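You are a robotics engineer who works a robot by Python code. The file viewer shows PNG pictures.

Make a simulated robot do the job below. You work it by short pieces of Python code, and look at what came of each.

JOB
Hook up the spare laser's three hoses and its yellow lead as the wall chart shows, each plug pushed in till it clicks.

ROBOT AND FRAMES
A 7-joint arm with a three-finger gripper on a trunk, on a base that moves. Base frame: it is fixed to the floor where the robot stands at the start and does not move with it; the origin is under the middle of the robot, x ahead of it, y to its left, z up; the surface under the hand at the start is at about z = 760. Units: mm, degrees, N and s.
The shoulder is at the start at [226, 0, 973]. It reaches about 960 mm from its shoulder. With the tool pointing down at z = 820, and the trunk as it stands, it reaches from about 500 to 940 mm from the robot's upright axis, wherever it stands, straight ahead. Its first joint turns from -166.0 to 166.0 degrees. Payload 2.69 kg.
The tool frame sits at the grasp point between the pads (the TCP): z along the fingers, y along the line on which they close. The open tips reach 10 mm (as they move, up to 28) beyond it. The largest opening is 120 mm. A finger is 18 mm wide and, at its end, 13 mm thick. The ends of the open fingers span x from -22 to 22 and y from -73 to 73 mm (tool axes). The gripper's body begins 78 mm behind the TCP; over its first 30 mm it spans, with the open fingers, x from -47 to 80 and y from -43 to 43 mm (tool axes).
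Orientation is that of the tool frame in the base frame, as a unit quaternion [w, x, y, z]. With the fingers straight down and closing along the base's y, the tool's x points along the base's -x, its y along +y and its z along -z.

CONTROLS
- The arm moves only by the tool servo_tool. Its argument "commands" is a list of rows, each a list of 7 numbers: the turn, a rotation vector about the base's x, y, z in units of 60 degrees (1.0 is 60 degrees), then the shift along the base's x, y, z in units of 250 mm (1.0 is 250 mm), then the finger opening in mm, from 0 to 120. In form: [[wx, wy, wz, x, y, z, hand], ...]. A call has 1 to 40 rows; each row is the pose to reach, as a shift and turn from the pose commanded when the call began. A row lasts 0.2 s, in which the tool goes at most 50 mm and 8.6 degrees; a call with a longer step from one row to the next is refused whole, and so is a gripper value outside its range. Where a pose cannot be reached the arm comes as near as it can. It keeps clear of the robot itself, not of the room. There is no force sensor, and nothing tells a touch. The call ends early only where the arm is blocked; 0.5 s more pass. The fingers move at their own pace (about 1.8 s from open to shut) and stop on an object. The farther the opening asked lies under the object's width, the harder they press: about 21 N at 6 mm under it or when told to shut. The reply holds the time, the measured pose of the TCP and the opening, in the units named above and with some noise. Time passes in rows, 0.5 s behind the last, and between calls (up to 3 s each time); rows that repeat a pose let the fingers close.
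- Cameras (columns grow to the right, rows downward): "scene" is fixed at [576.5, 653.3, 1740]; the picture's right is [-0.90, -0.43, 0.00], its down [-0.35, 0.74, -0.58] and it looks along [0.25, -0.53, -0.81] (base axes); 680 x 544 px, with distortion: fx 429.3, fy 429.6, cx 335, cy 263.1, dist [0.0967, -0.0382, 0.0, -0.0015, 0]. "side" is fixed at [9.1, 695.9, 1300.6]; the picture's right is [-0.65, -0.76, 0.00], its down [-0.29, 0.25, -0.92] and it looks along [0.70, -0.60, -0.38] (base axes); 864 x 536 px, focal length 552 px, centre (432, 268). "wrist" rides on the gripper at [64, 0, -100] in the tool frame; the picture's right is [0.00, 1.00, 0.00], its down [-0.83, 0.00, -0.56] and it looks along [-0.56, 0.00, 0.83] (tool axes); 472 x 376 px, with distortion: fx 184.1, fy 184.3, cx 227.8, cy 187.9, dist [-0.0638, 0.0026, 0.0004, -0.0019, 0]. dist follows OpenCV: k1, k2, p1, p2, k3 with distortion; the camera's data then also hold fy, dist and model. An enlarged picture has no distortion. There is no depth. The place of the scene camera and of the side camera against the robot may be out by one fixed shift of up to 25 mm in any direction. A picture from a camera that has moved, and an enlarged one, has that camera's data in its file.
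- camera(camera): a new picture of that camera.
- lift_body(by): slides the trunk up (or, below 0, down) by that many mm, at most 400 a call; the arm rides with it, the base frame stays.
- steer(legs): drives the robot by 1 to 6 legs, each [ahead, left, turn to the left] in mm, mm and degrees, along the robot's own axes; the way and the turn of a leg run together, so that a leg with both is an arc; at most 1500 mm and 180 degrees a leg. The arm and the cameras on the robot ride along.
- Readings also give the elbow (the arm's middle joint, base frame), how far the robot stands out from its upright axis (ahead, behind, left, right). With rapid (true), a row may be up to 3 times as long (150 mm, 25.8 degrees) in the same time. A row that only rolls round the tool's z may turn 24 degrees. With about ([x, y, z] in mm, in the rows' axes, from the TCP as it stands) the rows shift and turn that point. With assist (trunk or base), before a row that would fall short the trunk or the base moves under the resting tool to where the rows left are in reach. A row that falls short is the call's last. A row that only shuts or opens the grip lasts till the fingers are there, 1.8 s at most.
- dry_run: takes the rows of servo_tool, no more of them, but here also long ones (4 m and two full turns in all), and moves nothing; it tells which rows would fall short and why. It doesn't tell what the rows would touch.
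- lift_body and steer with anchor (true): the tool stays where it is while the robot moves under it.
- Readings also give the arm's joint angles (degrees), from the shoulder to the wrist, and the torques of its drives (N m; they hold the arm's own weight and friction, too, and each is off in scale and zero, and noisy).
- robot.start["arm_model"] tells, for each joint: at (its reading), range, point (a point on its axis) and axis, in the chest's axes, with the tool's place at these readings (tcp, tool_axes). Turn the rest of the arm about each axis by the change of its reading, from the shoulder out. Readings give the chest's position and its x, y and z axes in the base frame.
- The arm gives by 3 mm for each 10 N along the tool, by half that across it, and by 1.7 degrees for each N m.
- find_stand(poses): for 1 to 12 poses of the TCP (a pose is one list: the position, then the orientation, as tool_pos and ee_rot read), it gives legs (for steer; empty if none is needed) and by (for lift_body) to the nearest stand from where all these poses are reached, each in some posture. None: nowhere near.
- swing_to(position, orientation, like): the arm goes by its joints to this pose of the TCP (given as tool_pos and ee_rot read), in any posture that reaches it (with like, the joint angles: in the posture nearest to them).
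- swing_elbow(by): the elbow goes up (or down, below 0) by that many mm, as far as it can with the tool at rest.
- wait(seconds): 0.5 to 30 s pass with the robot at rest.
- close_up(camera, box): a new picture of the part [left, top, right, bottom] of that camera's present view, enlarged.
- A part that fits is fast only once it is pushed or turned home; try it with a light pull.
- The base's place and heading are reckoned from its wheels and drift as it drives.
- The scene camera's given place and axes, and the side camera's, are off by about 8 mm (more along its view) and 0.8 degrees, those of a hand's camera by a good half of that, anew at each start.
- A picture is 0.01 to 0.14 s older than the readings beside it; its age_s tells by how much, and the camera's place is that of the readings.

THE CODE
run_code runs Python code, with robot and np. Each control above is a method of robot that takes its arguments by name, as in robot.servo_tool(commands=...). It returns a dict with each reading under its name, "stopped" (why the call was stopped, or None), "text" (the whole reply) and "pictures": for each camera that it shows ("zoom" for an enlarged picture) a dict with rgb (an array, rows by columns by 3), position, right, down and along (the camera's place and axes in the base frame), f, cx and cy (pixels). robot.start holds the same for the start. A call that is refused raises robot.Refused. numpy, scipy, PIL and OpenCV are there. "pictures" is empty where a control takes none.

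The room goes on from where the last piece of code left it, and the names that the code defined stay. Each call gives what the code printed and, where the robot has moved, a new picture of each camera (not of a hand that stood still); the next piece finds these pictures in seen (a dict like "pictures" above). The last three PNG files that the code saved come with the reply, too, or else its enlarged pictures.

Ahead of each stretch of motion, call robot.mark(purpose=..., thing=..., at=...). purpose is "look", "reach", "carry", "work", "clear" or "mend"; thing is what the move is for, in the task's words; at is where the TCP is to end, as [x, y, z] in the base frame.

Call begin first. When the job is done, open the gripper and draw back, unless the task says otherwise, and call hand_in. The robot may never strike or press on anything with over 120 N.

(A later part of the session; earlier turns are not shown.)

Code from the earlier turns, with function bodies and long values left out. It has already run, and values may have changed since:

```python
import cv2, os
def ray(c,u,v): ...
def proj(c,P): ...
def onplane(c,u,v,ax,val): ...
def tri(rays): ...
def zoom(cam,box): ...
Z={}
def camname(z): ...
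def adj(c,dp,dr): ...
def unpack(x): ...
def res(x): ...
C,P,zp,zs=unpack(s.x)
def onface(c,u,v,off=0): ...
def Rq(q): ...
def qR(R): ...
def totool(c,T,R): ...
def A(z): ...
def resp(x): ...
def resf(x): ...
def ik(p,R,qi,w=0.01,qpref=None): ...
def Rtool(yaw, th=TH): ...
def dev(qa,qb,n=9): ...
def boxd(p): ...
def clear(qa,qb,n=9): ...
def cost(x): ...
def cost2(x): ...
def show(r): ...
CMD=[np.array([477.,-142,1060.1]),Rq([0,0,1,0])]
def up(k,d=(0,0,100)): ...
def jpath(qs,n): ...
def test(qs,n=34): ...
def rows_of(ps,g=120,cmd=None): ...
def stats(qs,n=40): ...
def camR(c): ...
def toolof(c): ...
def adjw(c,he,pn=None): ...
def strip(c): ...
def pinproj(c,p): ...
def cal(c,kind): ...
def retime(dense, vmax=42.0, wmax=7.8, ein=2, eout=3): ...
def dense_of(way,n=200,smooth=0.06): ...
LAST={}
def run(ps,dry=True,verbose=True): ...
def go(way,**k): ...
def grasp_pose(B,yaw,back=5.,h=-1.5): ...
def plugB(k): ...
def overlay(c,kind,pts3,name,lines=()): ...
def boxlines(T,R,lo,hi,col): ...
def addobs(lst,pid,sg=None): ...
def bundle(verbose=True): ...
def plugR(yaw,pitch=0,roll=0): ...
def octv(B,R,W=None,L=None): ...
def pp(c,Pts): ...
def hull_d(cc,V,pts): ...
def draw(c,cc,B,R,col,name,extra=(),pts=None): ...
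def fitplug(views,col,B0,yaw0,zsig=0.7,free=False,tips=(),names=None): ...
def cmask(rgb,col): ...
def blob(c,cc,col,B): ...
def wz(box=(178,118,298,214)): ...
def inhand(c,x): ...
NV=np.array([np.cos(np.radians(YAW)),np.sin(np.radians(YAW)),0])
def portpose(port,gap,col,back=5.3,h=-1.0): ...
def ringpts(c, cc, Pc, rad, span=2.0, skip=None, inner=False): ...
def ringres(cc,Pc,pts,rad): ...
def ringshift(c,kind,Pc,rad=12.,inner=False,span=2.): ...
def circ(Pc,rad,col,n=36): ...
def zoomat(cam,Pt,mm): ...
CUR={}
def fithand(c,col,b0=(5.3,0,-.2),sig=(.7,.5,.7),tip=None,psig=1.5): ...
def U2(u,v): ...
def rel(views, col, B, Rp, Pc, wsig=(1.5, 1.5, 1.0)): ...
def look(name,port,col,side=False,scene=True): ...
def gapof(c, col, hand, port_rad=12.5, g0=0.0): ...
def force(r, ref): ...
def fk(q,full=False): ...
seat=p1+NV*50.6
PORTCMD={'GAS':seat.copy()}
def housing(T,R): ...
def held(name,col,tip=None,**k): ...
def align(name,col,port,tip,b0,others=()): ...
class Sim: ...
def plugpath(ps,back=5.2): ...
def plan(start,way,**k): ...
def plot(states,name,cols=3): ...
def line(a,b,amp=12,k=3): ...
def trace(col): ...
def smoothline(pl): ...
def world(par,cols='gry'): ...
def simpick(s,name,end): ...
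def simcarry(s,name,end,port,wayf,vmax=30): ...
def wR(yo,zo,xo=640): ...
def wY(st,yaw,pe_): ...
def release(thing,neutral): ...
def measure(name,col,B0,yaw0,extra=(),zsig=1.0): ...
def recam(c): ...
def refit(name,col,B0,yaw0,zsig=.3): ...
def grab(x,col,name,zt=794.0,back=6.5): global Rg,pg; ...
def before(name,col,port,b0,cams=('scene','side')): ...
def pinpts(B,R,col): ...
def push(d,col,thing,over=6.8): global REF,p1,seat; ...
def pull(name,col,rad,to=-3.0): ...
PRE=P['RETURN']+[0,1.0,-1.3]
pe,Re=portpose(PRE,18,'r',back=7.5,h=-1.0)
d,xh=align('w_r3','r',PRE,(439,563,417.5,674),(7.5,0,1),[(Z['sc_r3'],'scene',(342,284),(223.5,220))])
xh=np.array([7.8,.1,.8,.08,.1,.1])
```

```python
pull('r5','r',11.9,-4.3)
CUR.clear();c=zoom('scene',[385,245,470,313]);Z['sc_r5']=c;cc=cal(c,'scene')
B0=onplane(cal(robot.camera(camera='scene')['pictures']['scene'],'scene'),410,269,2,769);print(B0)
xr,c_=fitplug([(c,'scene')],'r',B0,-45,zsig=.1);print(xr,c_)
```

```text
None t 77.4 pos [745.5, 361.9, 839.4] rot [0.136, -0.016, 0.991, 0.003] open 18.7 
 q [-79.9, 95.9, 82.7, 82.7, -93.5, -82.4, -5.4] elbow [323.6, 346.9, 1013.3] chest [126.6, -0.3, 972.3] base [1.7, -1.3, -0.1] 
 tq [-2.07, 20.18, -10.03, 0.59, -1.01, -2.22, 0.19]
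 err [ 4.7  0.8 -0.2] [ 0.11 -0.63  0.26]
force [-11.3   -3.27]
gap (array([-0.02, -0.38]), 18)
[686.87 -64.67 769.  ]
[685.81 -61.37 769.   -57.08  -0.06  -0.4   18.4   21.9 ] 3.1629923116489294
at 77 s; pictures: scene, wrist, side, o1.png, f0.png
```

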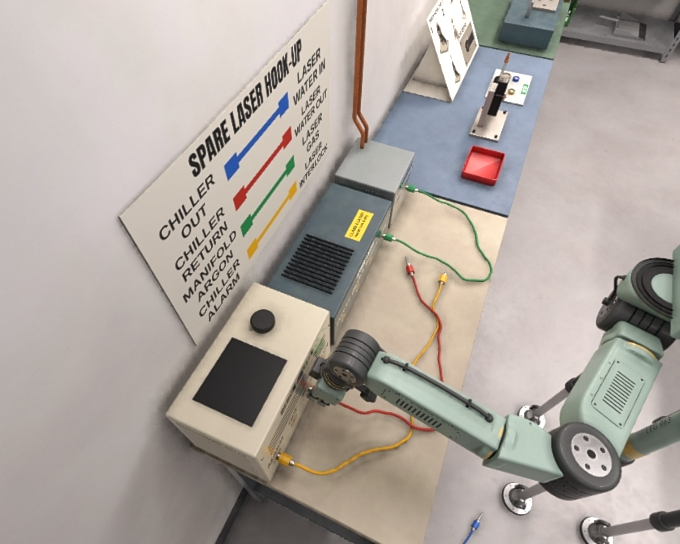

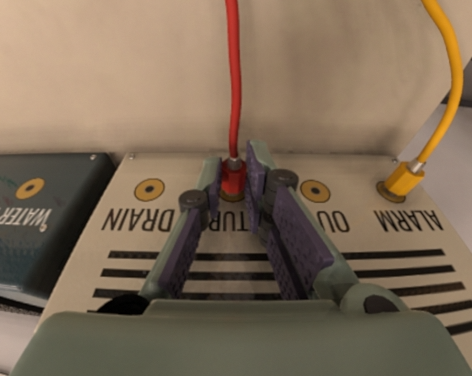

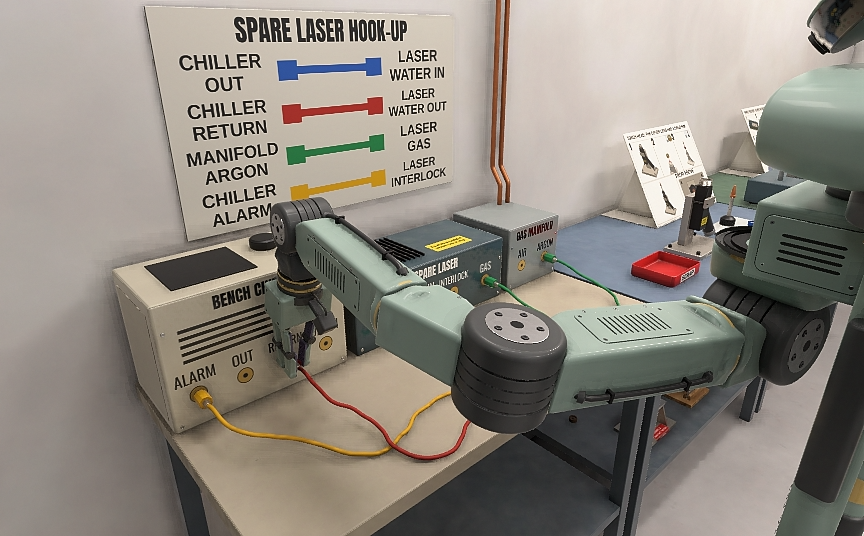

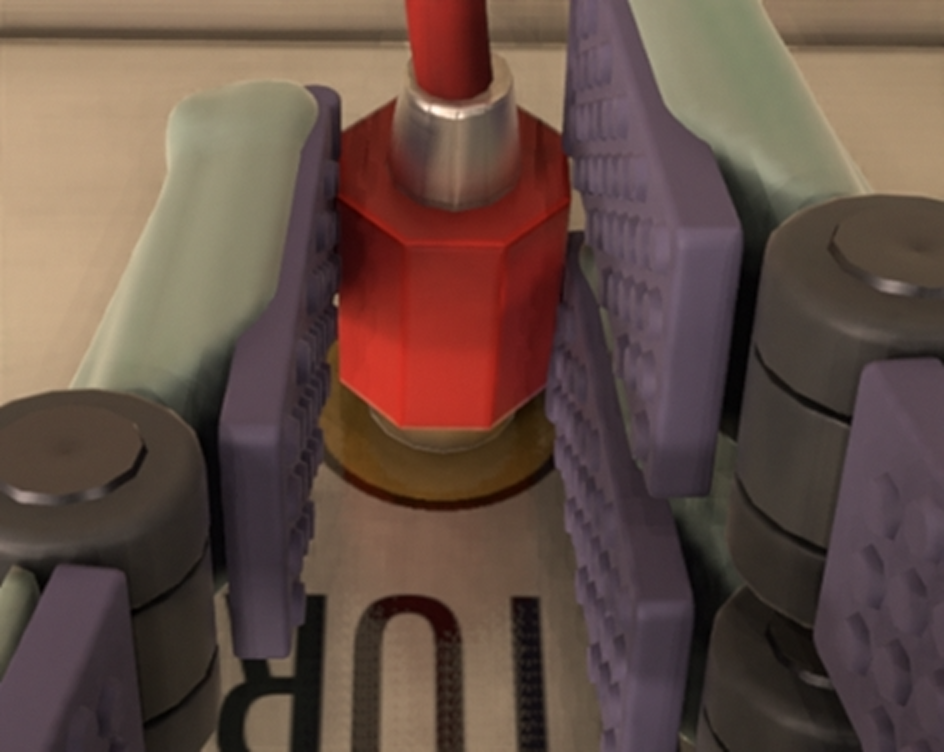

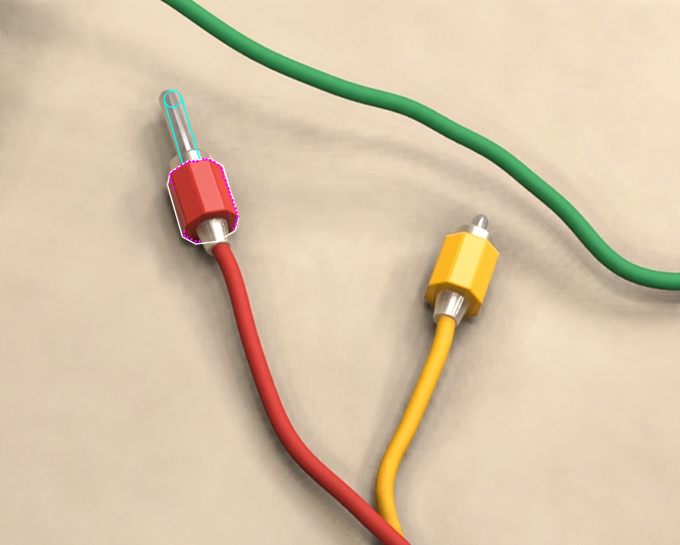

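```python
sA=seat-NV*.2;PORTCMD['RETURN']=sA.copy();Re=CMD[1]
release('red plug in the RETURN port',sA)
Br=np.array([686.5,-62.5,769]);yr=-55.;pg,Rg=grasp_pose(Br,yr,6.5,-1.3)
robot.mark(purpose='reach',thing="red hose's free plug",at=pg.round(0).tolist())
ah=np.array([np.cos(np.radians(yr)),np.sin(np.radians(yr)),0])
r=go([(sA+[-15,0,30],Re,32),(np.array([700,290,895.]),Rtool(-8),32),(np.array([668,80,885.]),Rtool(-42),32),(pg-ah*22+[0,0,55],Rg,31)])
x=measure('t1','r',Br,yr);x=refit('t1','r',Br,yr)
```

```text
None t 81.6 pos [666.0, -33.2, 849.2] rot [0.116, 0.459, 0.879, -0.059] open 31.6 
 q [-63.3, 97.5, 77.5, 120.5, -101.8, -81.9, -3.6] elbow [418.7, 302.9, 1028.3] chest [126.0, 0.0, 971.8] base [1.4, -1.3, -0.1] 
 tq [0.27, 14.23, -10.18, -2.26, -0.06, 0.39, 0.02]
 err [-0.1  0.2  0.2] [ 0.13 -0.1  -0.12]
plug [685.51 -64.04 768.13 -54.95  -0.09   0.05] cost 1.4 in hand (array([ 28.56,  -0.19, -55.27]), np.float64(0.08929855234779308), np.float64(-0.09659781707491764)) meas-cmd [-0.86 -1.37  0.71]
refit [685.71 -61.75 768.83 -54.93  -0.16  -0.05] 3.1
at 82 s; pictures: scene, wrist, side, f0.png
```

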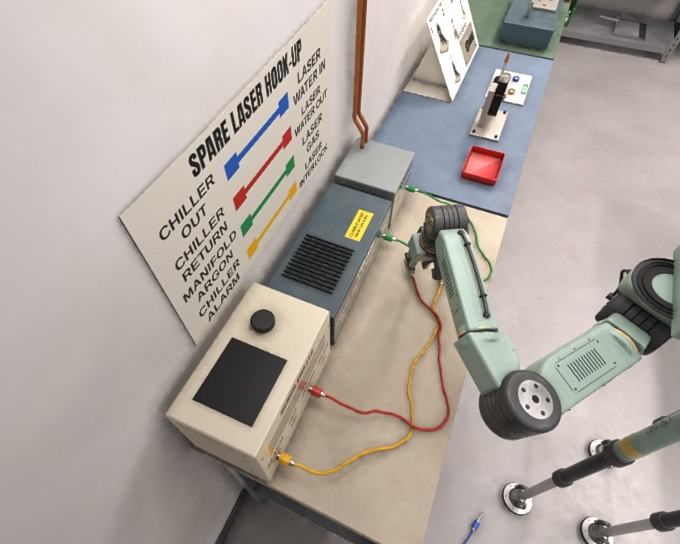

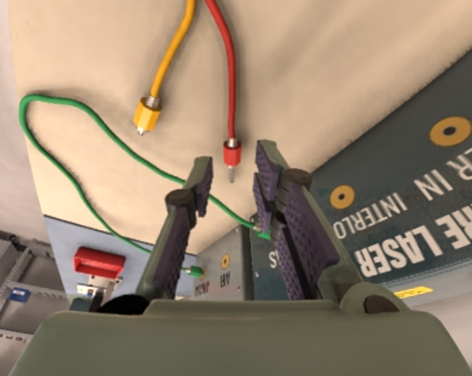

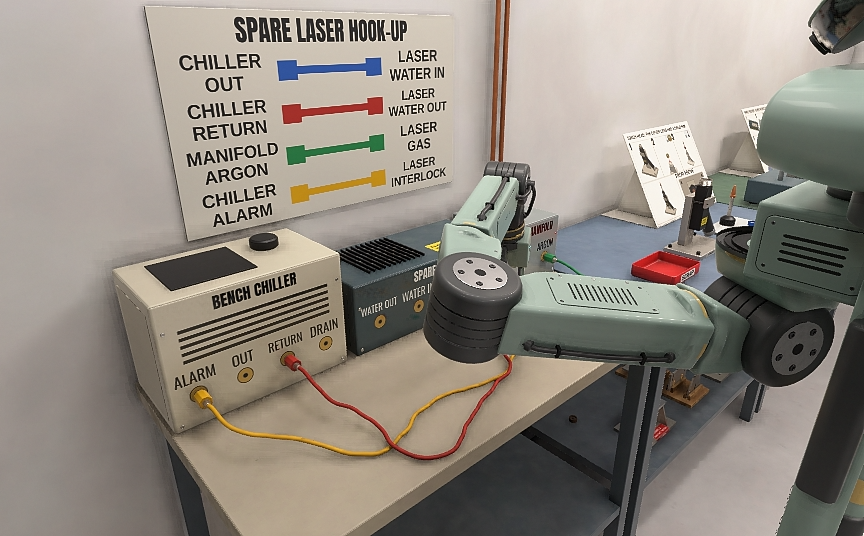

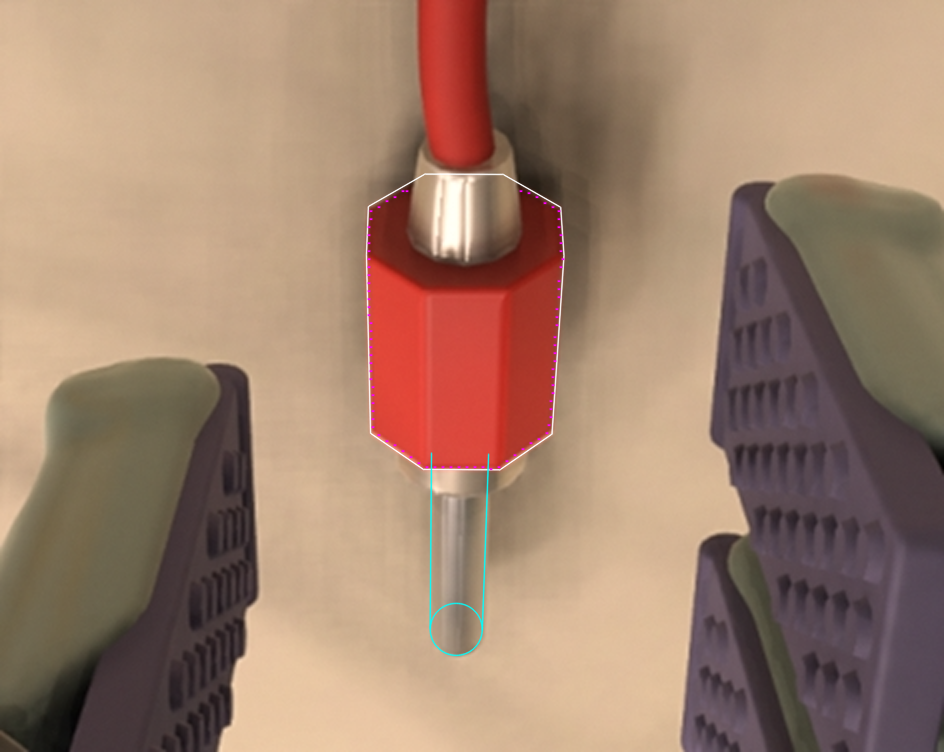

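```python
xh=grab(x,'r','t2')
if 18<LAST['r']['opening']<19.5 and 5<xh[0][0]<8.5:
    PW_=P['WOUT']+[0.3,-1.5,-1.2]
    pe,Re=portpose(PW_,18,'r',back=6.8,h=-1.0)
    robot.mark(purpose='carry',thing="red hose's plug to the laser's WATER OUT port",at=(pe+NV*48).round(0).tolist())
    r=go([(pg-ah*10+[0,0,24],Rg,6),(np.array([692,30,866.]),Rtool(-36),6),(np.array([699,135,856.]),Rtool(-6),6),(pe,Re,6)],vmax=24,wmax=6)
    before('t3','r',PW_,(6.8,0,1))
```

```text
None t 83.8 pos [677.4, -50.3, 795.0] rot [0.116, 0.458, 0.879, -0.059] open 18.4 
 q [-60.2, 94.0, 84.4, 120.3, -94.7, -77.9, -5.5] elbow [435.0, 295.0, 998.9] chest [126.0, 0.0, 972.3] base [1.4, -1.3, -0.1] 
 tq [-0.12, 13.77, -9.79, -1.11, -0.05, 0.38, 0.04]
 err [-0.5  0.4  1. ] [ 0.12 -0.1  -0.09]
[ 6.95  0.04  0.75 -0.31 -5.03  0.09]
None t 87.2 pos [703.0, 170.7, 840.8] rot [0.131, -0.013, 0.991, 0.001] open 18.4 
 q [-79.6, 99.8, 82.4, 112.6, -93.2, -80.9, -36.0] elbow [319.9, 340.5, 1038.9] chest [125.6, 0.0, 974.3] base [1.4, -1.3, -0.1] 
 tq [-0.2, 15.04, -11.46, -1.7, 0.22, 0.44, -0.02]
 err [ 0.2 -0.5  1.3] [-0.08 -0.06 -0.11]
[ 7.23 -0.01  0.57 -0.27 -4.51 -0.02]
at 87 s; pictures: scene, wrist, side, o1.png, o2.png, o3.png
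```

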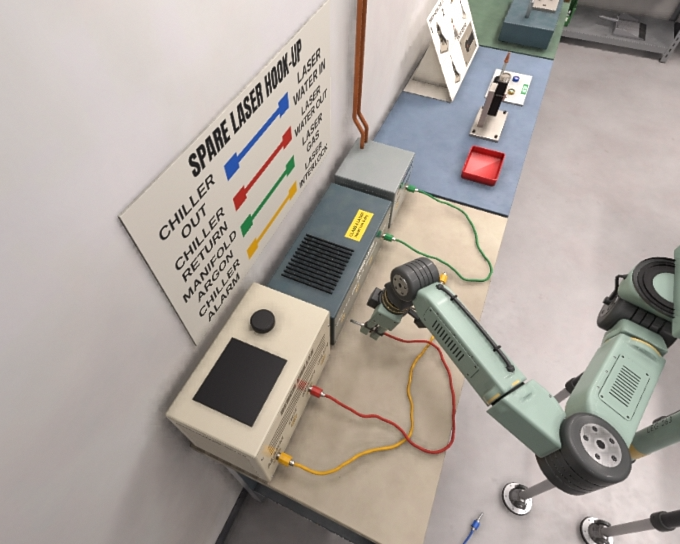

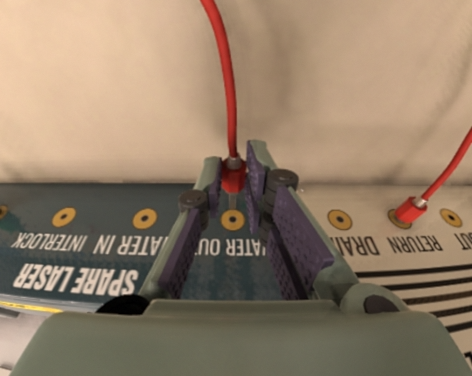

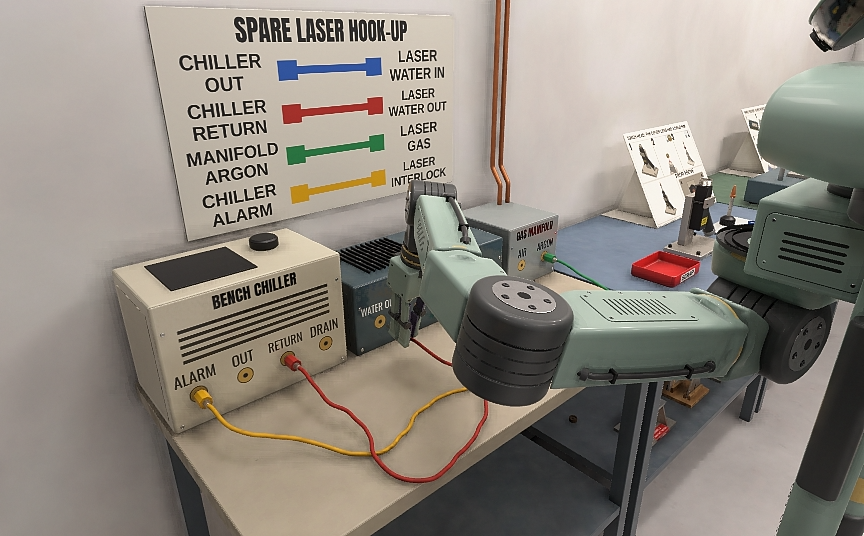

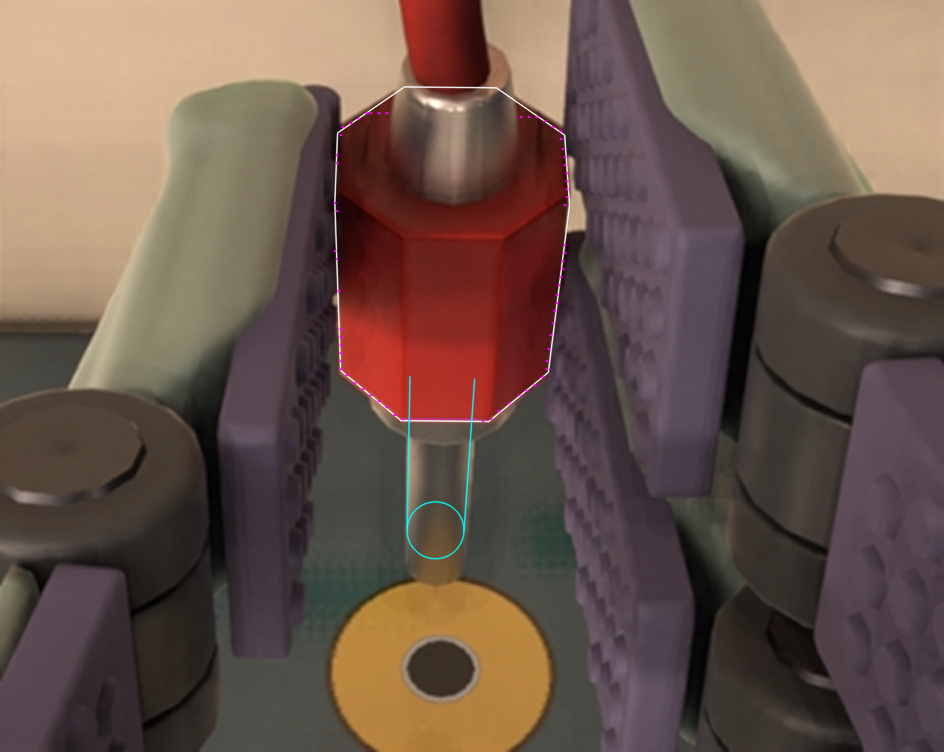

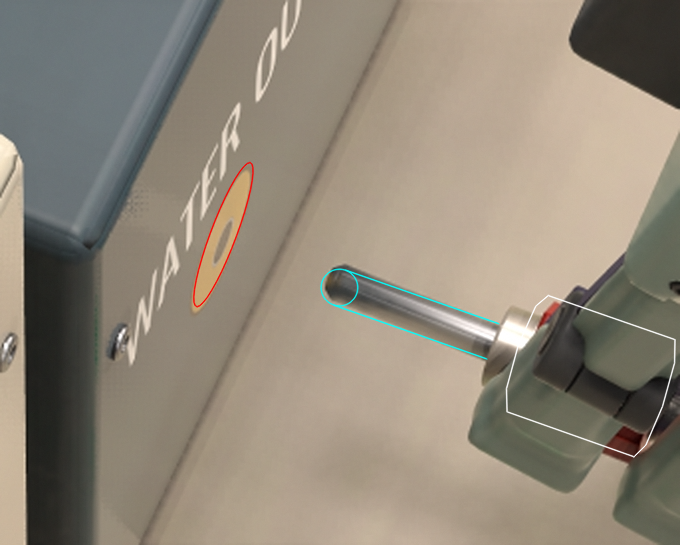

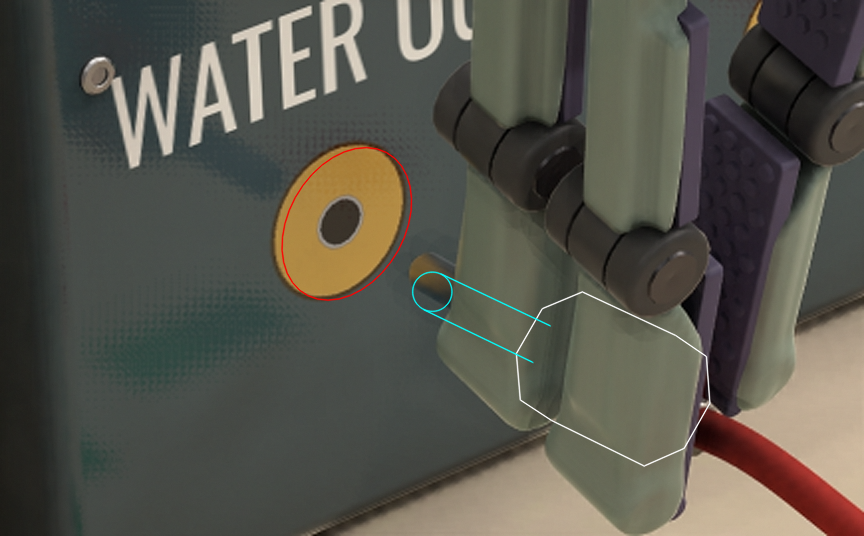

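```python
d,xh=align('w_t3','r',PW_,(436,555,441,669),(6.8,0,1),[(Z['sc_t3'],'scene',(343,284),(223,241)),(Z['s_t3'],'side',(429,274),(340,221.5))])
if abs(d[1])<3 and abs(d[2])<1.5:
    xh=np.array([6.9,0,.9,-.2,0,0])
    r=push(d,'r',"push the red plug into the laser's WATER OUT port",over=7.0)
    look('t4',PW_,'r');print(fithand(Z['w_t4'],'r',b0=(6.8,0,1))[0],gapof(Z['w_t4'],'r',xh,12.5))
```

```text
hand [ 8.24  0.06 -0.56 -0.26 -0.02  0.19] axis yaw/pitch -0.2706988843141982 0.15258691267195956 
port [781.63 173.82 814.82] ring r 4.378821133305723 
wrist only [-16.29  -0.9   -2.04]
all (array([-17.8 ,  -0.96,  -1.01]), array([-0.46, -0.01,  0.41,  1.05,  0.08, -0.62]), np.float64(0.854723318810017))
None t 90.2 pos [751.8, 173.8, 841.2] rot [0.123, -0.014, 0.992, 0.003] open 18.4 
 q [-72.0, 100.0, 84.1, 101.9, -93.4, -81.9, -32.7] elbow [370.6, 325.7, 1036.3] chest [124.7, 0.6, 972.1] base [1.3, -1.3, -0.1] 
 tq [4.35, 17.18, -13.52, -5.23, 2.41, 4.43, 0.07]
 err [-5.8  0.1  0.7] [0.12 0.87 0.04]
force [17.86 -1.11]
[ 7.38 -0.04  0.48 -1.31 -2.82 -0.31] (array([-0.91, -0.09]), 19)
at 90 s; pictures: scene, wrist, side, o1.png, o2.png
```

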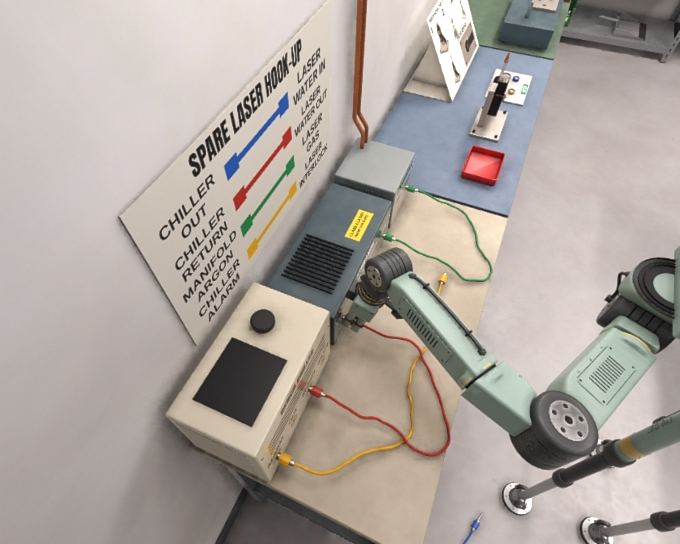

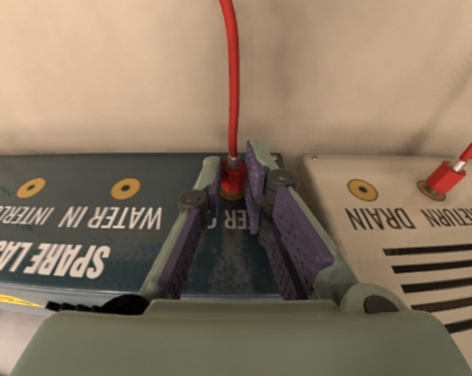

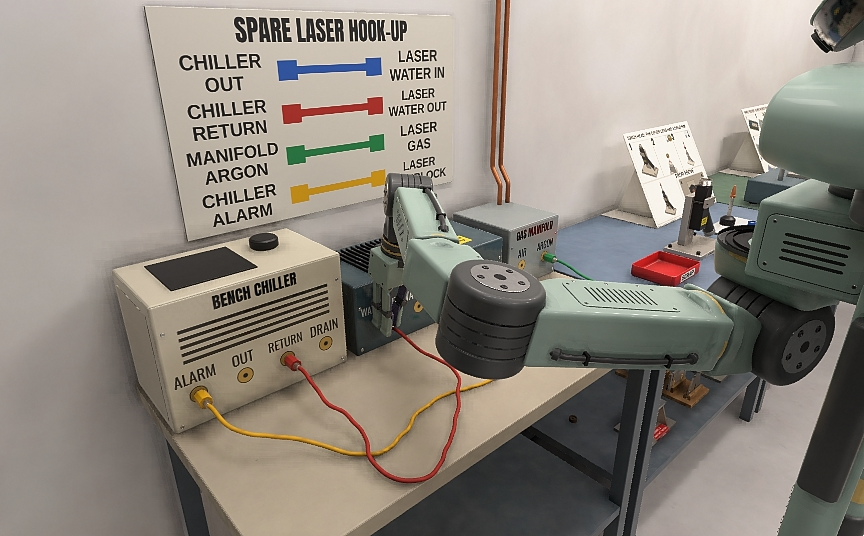

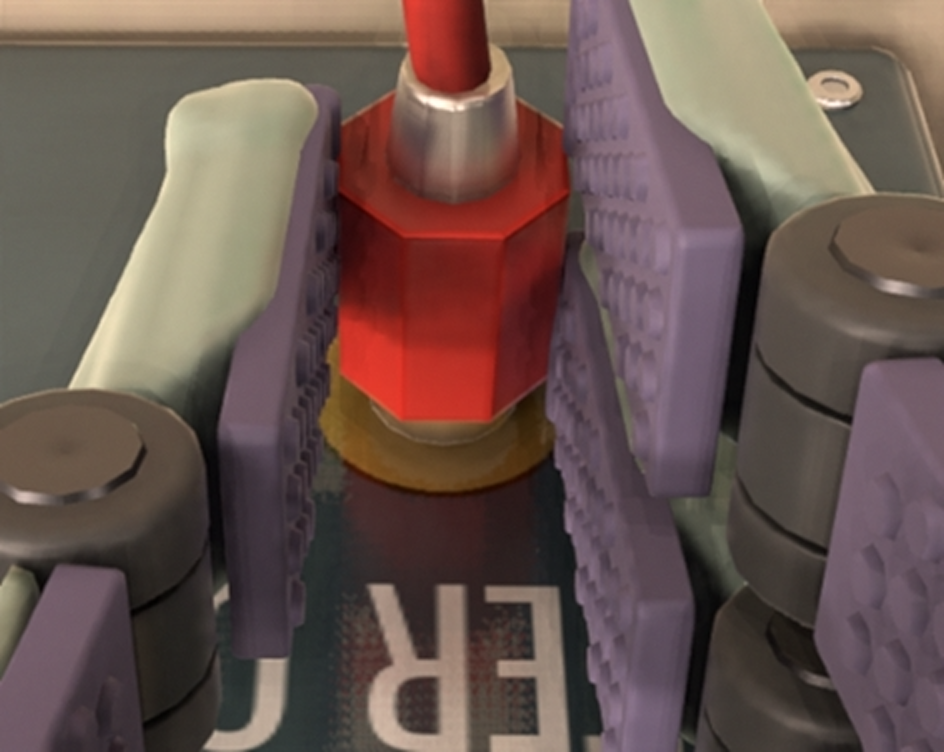

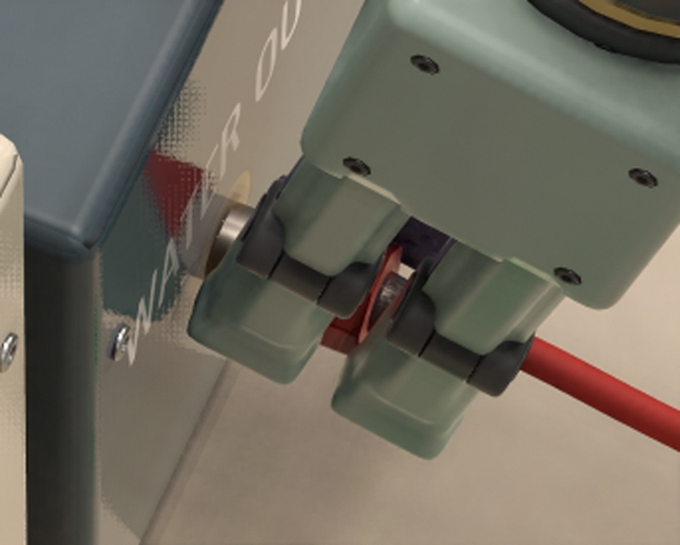

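```python
pull('t5','r',12.5,-4.0)
c=zoom('scene',[410,250,480,306]);B0=np.array([596,-71.4,769.])
xy,c_=fitplug([(c,'scene')],'y',B0,-85,zsig=.1);print(xy,c_)
```

```text
None t 91.0 pos [750.9, 173.7, 838.9] rot [0.134, -0.014, 0.991, 0.003] open 18.4 
 q [-73.2, 100.0, 84.3, 103.8, -92.4, -80.2, -33.6] elbow [360.5, 330.3, 1039.2] chest [127.5, -0.1, 974.5] base [1.8, -1.3, -0.1] 
 tq [-1.08, 16.09, -10.83, 0.82, -1.38, -1.45, 0.18]
 err [ 4.3  0.3 -1.6] [ 0.14 -0.4   0.04]
force [-9.77 -1.18]
gap (array([-0.37, -0.03]), 19)
Traceback (most recent call last):
  File "code83", line 4, in <module>
    xy,c_=fitplug([(c,'scene')],'y',B0,-85,zsig=.1);print(xy,c_)
          ~~~~~~~^^^^^^^^^^^^^^^^^^^^^^^^^^^^^^^^^^
  File "code30", line 46, in fitplug
    cs=[(c,cal(c,k)) for c,k in views];bl=[blob(c,cc,col,B0) for c,cc in cs]
                                           ~~~~^^^^^^^^^^^^^
  File "code32", line 6, in blob
    i=1+np.argmin(np.linalg.norm(ce[1:]-u,axis=1));k2=max(3,int(12*sc)|1)
        ~~~~~~~~~^^^^^^^^^^^^^^^^^^^^^^^^^^^^^^^^^
ValueError: attempt to get argmin of an empty sequence
at 91 s; pictures: scene, wrist, side, o1.png
```

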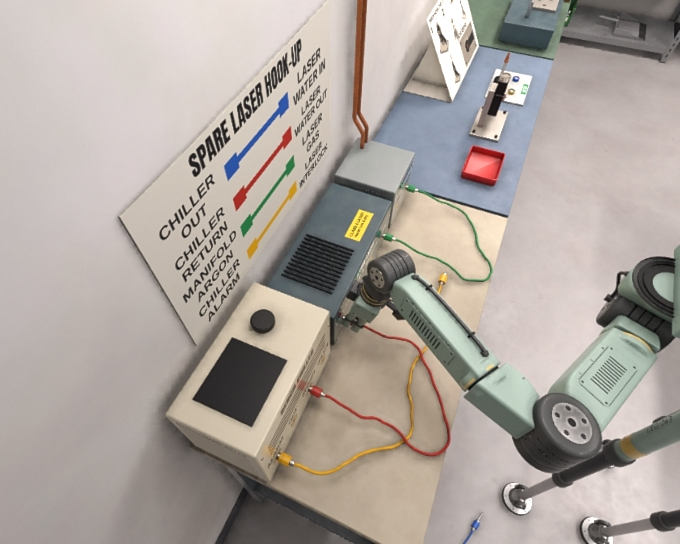

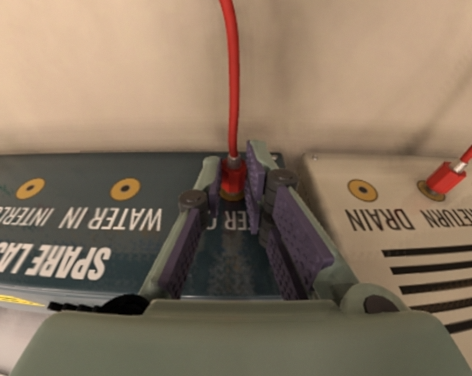

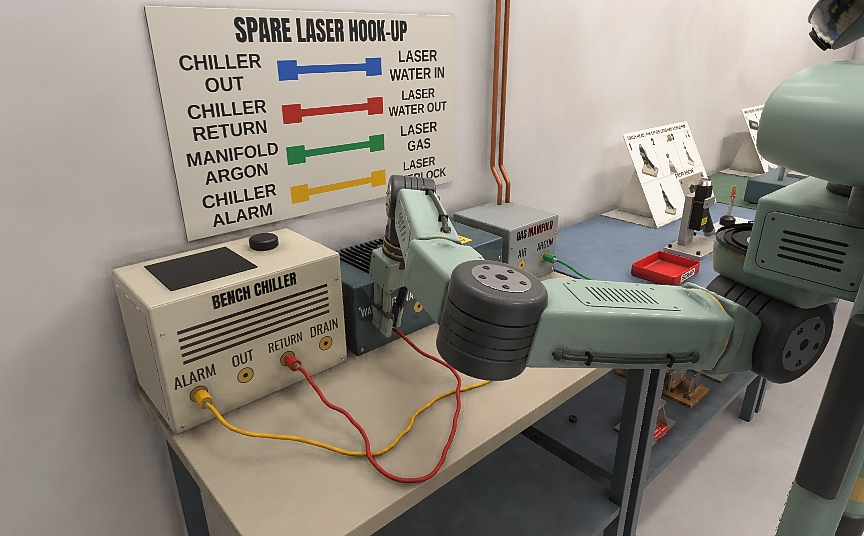

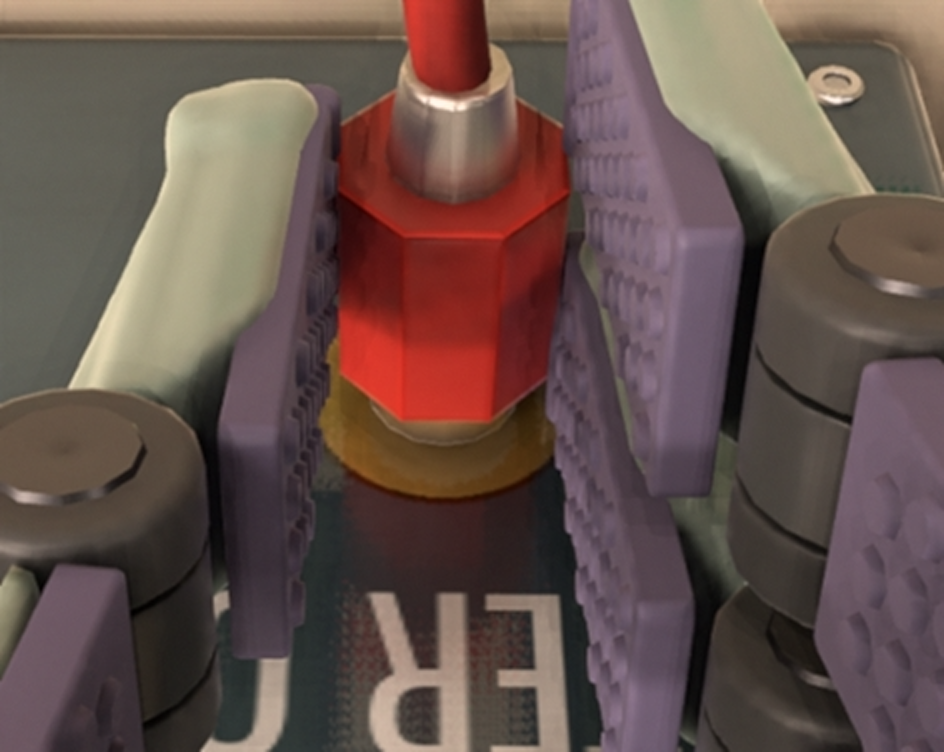

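```python
cc=cal(Z['sc_r5'],'scene');t_=onplane(cc,480,222,2,769.5);j_=onplane(cc,446,318,2,769.5);dd=t_-j_;yy=np.degrees(np.arctan2(dd[1],dd[0]));By=j_+dd/np.linalg.norm(dd)*21;By[2]=769;print(By,yy)
sA=seat+NV*.2;PORTCMD['WOUT']=sA.copy();Re=CMD[1]
release('red plug in the WATER OUT port',sA)
pg,Rg=grasp_pose(By,yy,6.5,-1.3);ah=np.array([np.cos(np.radians(yy)),np.sin(np.radians(yy)),0])
robot.mark(purpose='reach',thing="yellow lead's free plug",at=pg.round(0).tolist())
r=go([(sA+[-15,0,30],Re,32),(np.array([690,120,888.]),Rtool(-22),32),(np.array([615,15,872.]),Rtool(-70),32),(pg-ah*22+[0,0,55],Rg,31)])
x=measure('u1','y',By,yy);x=refit('u1','y',By,yy)
```

```text
[596.89 -71.61 769.  ] -88.74828973386201
None t 95.4 pos [594.8, -37.1, 849.3] rot [0.094, 0.695, 0.707, -0.093] open 31.9 
 q [-66.9, 91.4, 73.5, 127.3, -108.1, -88.6, 26.4] elbow [397.6, 319.4, 993.6] chest [125.7, -0.6, 974.2] base [1.4, -1.3, -0.1] 
 tq [0.39, 13.9, -9.62, -1.34, -0.14, 0.46, 0.01]
 err [-1.3 -1.   0.3] [-0.2   0.04 -0.28]
plug [599.48 -81.85 754.88 -95.86  -0.43   4.49] cost 502.5 in hand (array([ 38.25,   2.71, -67.51]), np.float64(-6.9902031345641635), np.float64(-0.6817583517451627)) meas-cmd [-0.2  -0.13 -0.51]
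refit [598.87 -73.67 767.18 -95.7   -0.38   4.16] 616.0
at 95 s; pictures: scene, wrist, side, f0.png
```

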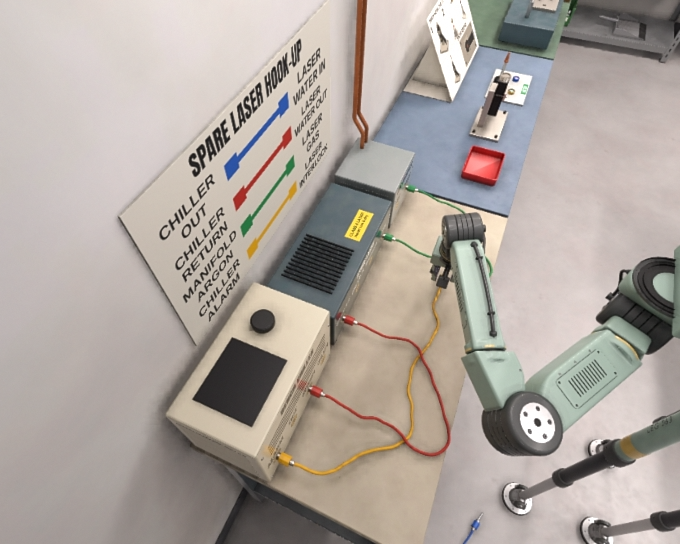

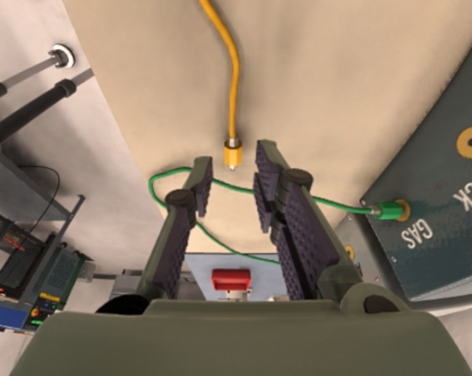

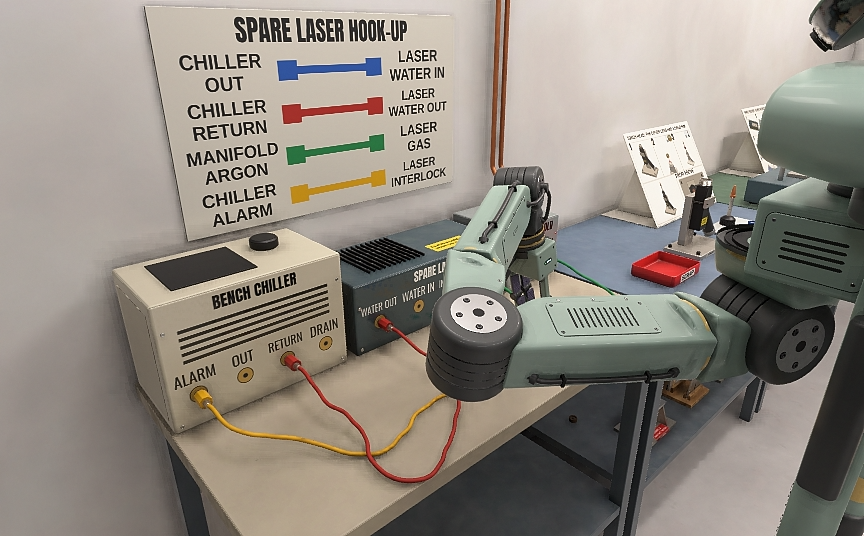

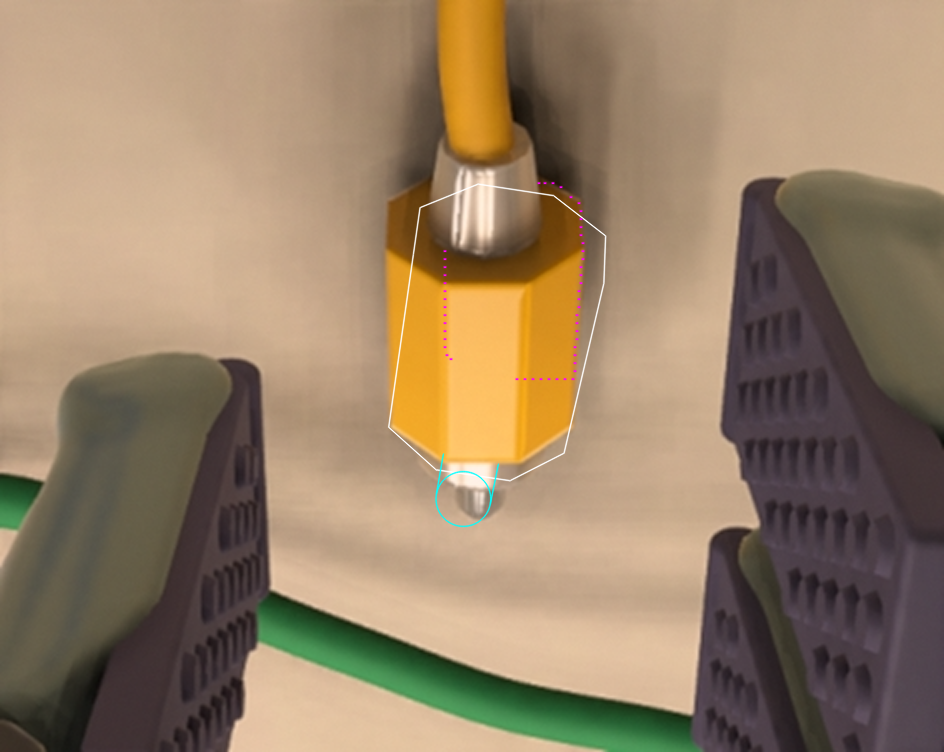

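```python
_cm=cmask
YT=[1.95,1.5]
def cmask(rgb,col):
    if col!='y':return _cm(rgb,col)
    f=cv2.GaussianBlur(np.ascontiguousarray(rgb).astype(np.float32),(0,0),0.7)+3;r,g,b=f[...,0],f[...,1],f[...,2]
    return ((r/b>YT[0])&(g/b>YT[1])).astype(np.uint8)
print(Z['w_u1']['rgb'][190,242],Z['w_u1']['rgb'][100,100],Z['w_u1']['rgb'][110,280])
x=refit('u1','y',By,yy)
```

```text
[254 192  99] [208 178 149] [109  64   9]
refit [597.58 -70.02 769.14 -88.42   0.06   0.5 ] 3.1
at 95 s; pictures: f0.png
```

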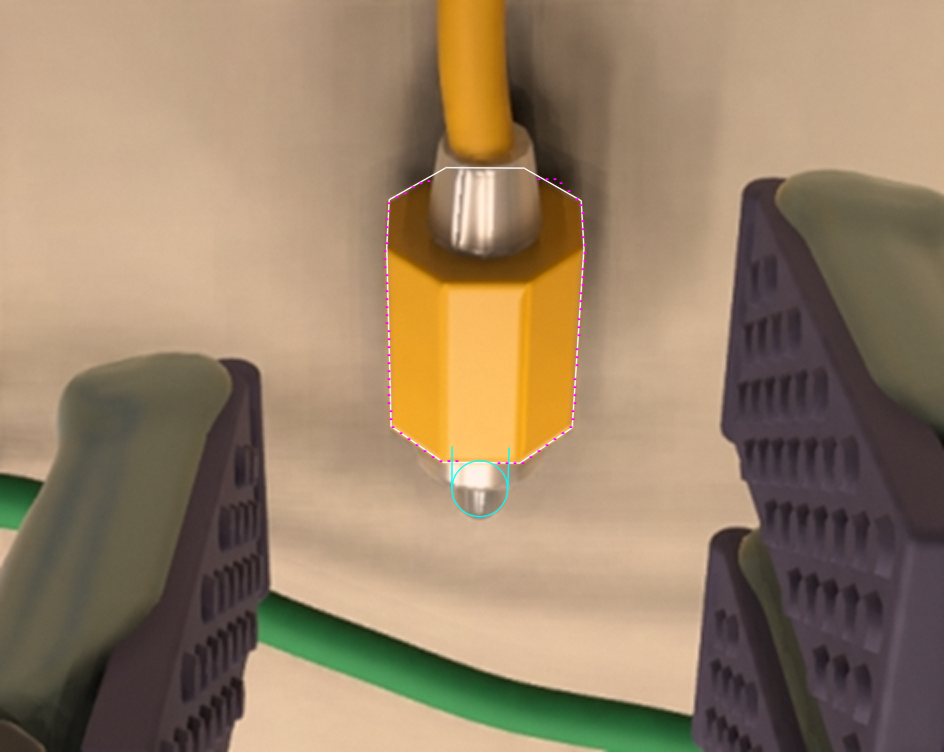

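```python
xh=grab(x,'y','u2')
if 18<LAST['r']['opening']<19.5 and 4.5<xh[0][0]<8.5:
    PI_=P['INTER']+[0.3,-1.3,-1.1]
    pe,Re=portpose(PI_,18,'y',back=6.5,h=-1.0)
    robot.mark(purpose='carry',thing="yellow lead's plug to the laser's INTERLOCK port",at=(pe+NV*27).round(0).tolist())
    r=go([(pg+[3,7,26],Rg,6),(np.array([650,-28,858.]),Rtool(-48),6),(pe+[-20,-3,8],Rtool(-7),6),(pe,Re,6)],vmax=24,wmax=7)
    YT[:]=[2.6,1.8];before('u3','y',PI_,(6.5,0,1))
```

```text
None t 97.6 pos [596.8, -57.0, 793.8] rot [0.094, 0.691, 0.711, -0.093] open 18.7 
 q [-64.8, 88.8, 80.9, 129.1, -101.0, -83.9, 23.8] elbow [409.5, 311.5, 970.5] chest [125.6, -0.7, 970.9] base [1.4, -1.3, -0.1] 
 tq [-0.18, 13.1, -9.7, -0.81, -0.2, 0.46, 0.0]
 err [-0.4 -0.5 -0.2] [-0.2   0.13  0.03]
[ 4.96  0.    1.95 -0.13  1.18 -0.06]
None t 101.5 pos [728.2, -16.0, 840.3] rot [0.133, -0.013, 0.991, 0.004] open 18.4 
 q [-56.4, 105.5, 85.5, 114.2, -92.5, -80.2, -61.0] elbow [447.5, 268.2, 1070.3] chest [126.0, -0.2, 973.7] base [1.4, -1.3, -0.1] 
 tq [0.32, 15.55, -10.24, -2.66, 0.39, 0.34, -0.02]
 err [0.  0.1 0.8] [ 0.26 -0.28 -0.06]
[ 6.47 -0.09  0.95 -0.3  -2.54 -0.06]
at 101 s; pictures: scene, wrist, side, o1.png, o2.png, o3.png
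```

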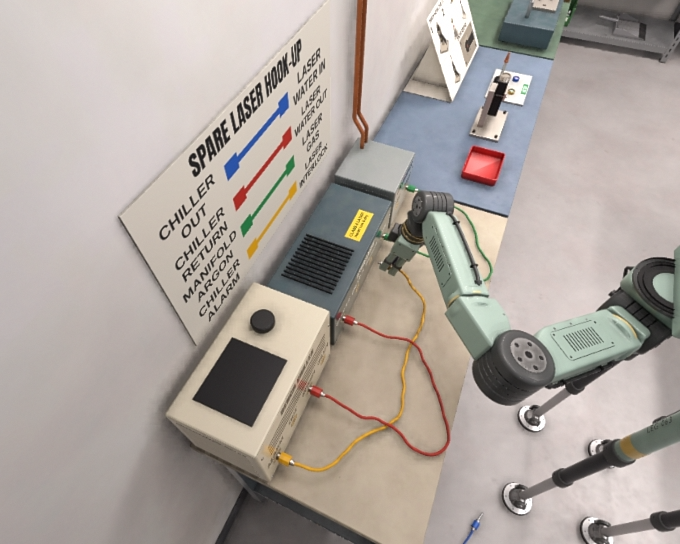

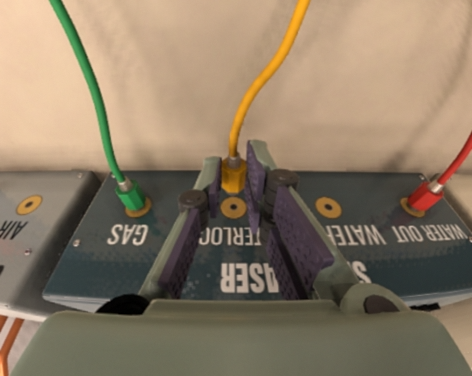

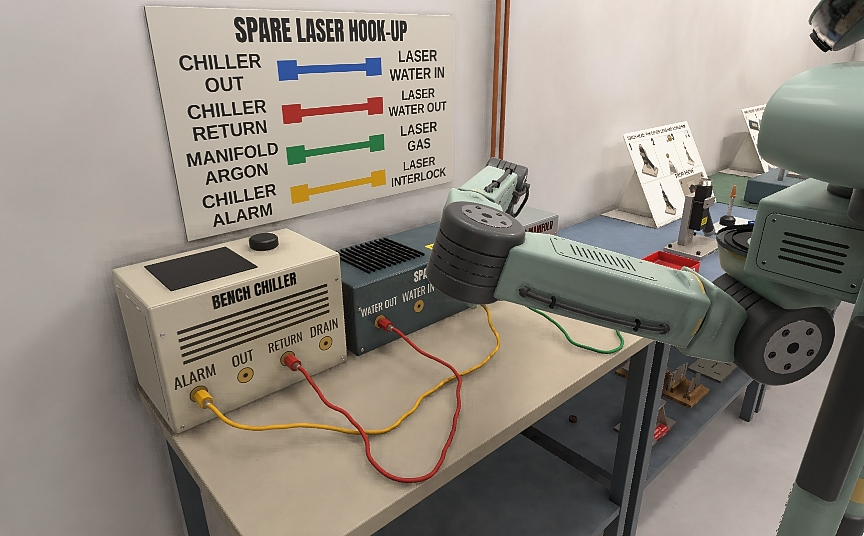

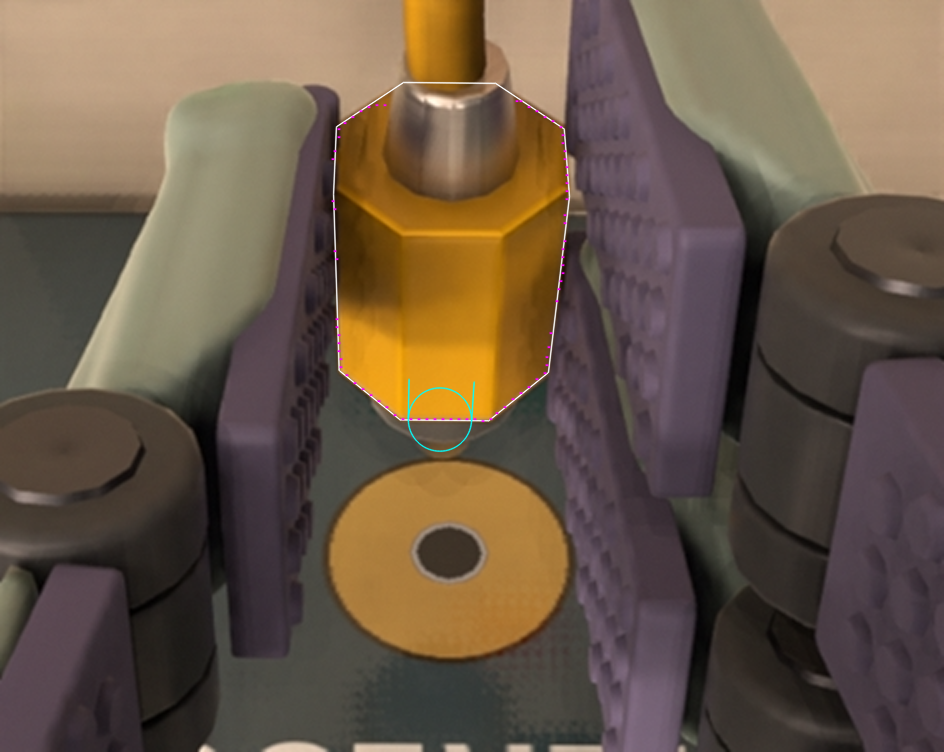

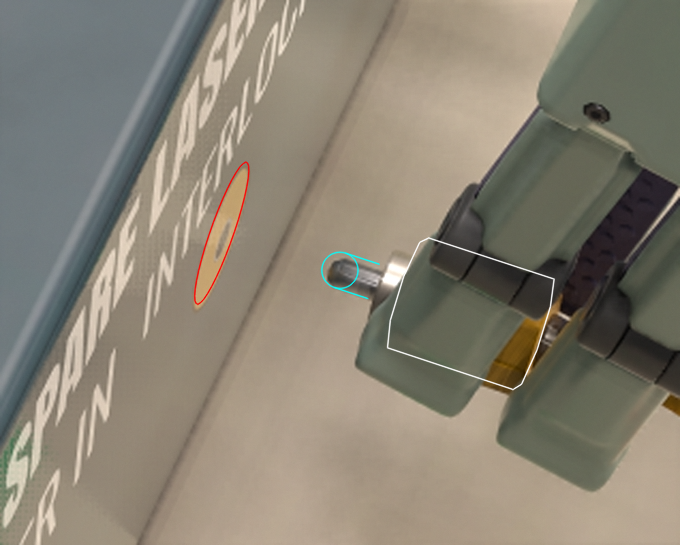

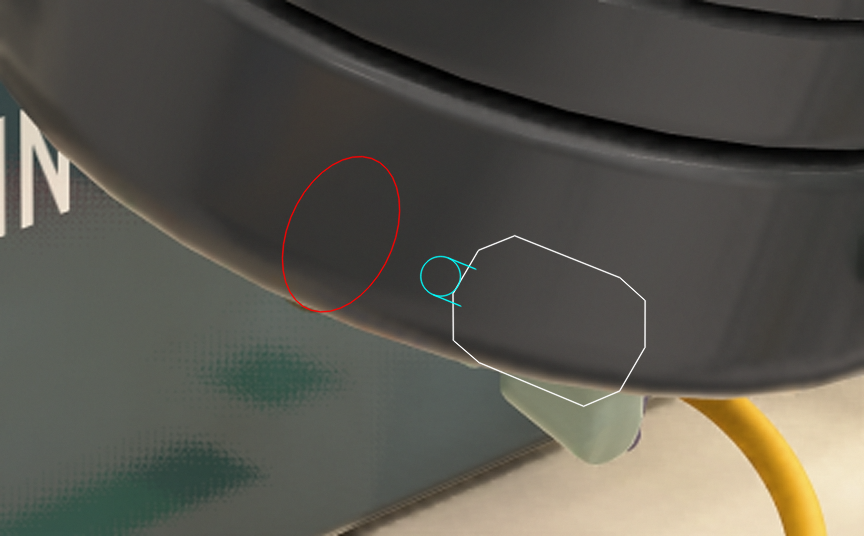

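```python
d,xh=align('w_u3','y',PI_,(440,427,448.5,553),(6.5,0,1),[(Z['sc_u3'],'scene',(345,273),(223,240))])
if abs(d[1])<3 and abs(d[2])<1.5:
    r=push(d,'y',"push the yellow plug into the laser's INTERLOCK port",over=6.8)
    look('u4',PI_,'y');print(gapof(Z['w_u4'],'y',xh,12.5))
```

```text
hand [ 6.7  -0.07  0.68 -0.29 -0.73  0.05] axis yaw/pitch -0.40740937708329805 -0.27108928337941895 
port [786.68 -13.98 815.04] ring r 3.9004054427169383 
wrist only [-17.36  -1.33  -0.47]
all (array([-18.01,  -1.36,   0.33]), array([-0.14, -0.  ,  0.43,  0.51,  0.05, -0.37]), np.float64(0.41621251350463556))
None t 103.5 pos [755.7, -14.5, 840.3] rot [0.12, -0.013, 0.993, 0.003] open 18.6 
 q [-53.0, 104.9, 87.0, 107.1, -93.6, -80.9, -56.8] elbow [465.0, 256.5, 1066.1] chest [124.9, 1.1, 973.2] base [1.4, -1.3, -0.1] 
 tq [0.55, 17.16, -12.56, -6.94, 3.13, 2.55, 0.06]
 err [-6.2 -0.7  1.1] [ 0.13  1.22 -0.08]
force [13.84 -1.29]
(array([0.64, 0.1 ]), 17)
at 103 s; pictures: scene, wrist, side, o1.png, o2.png
```

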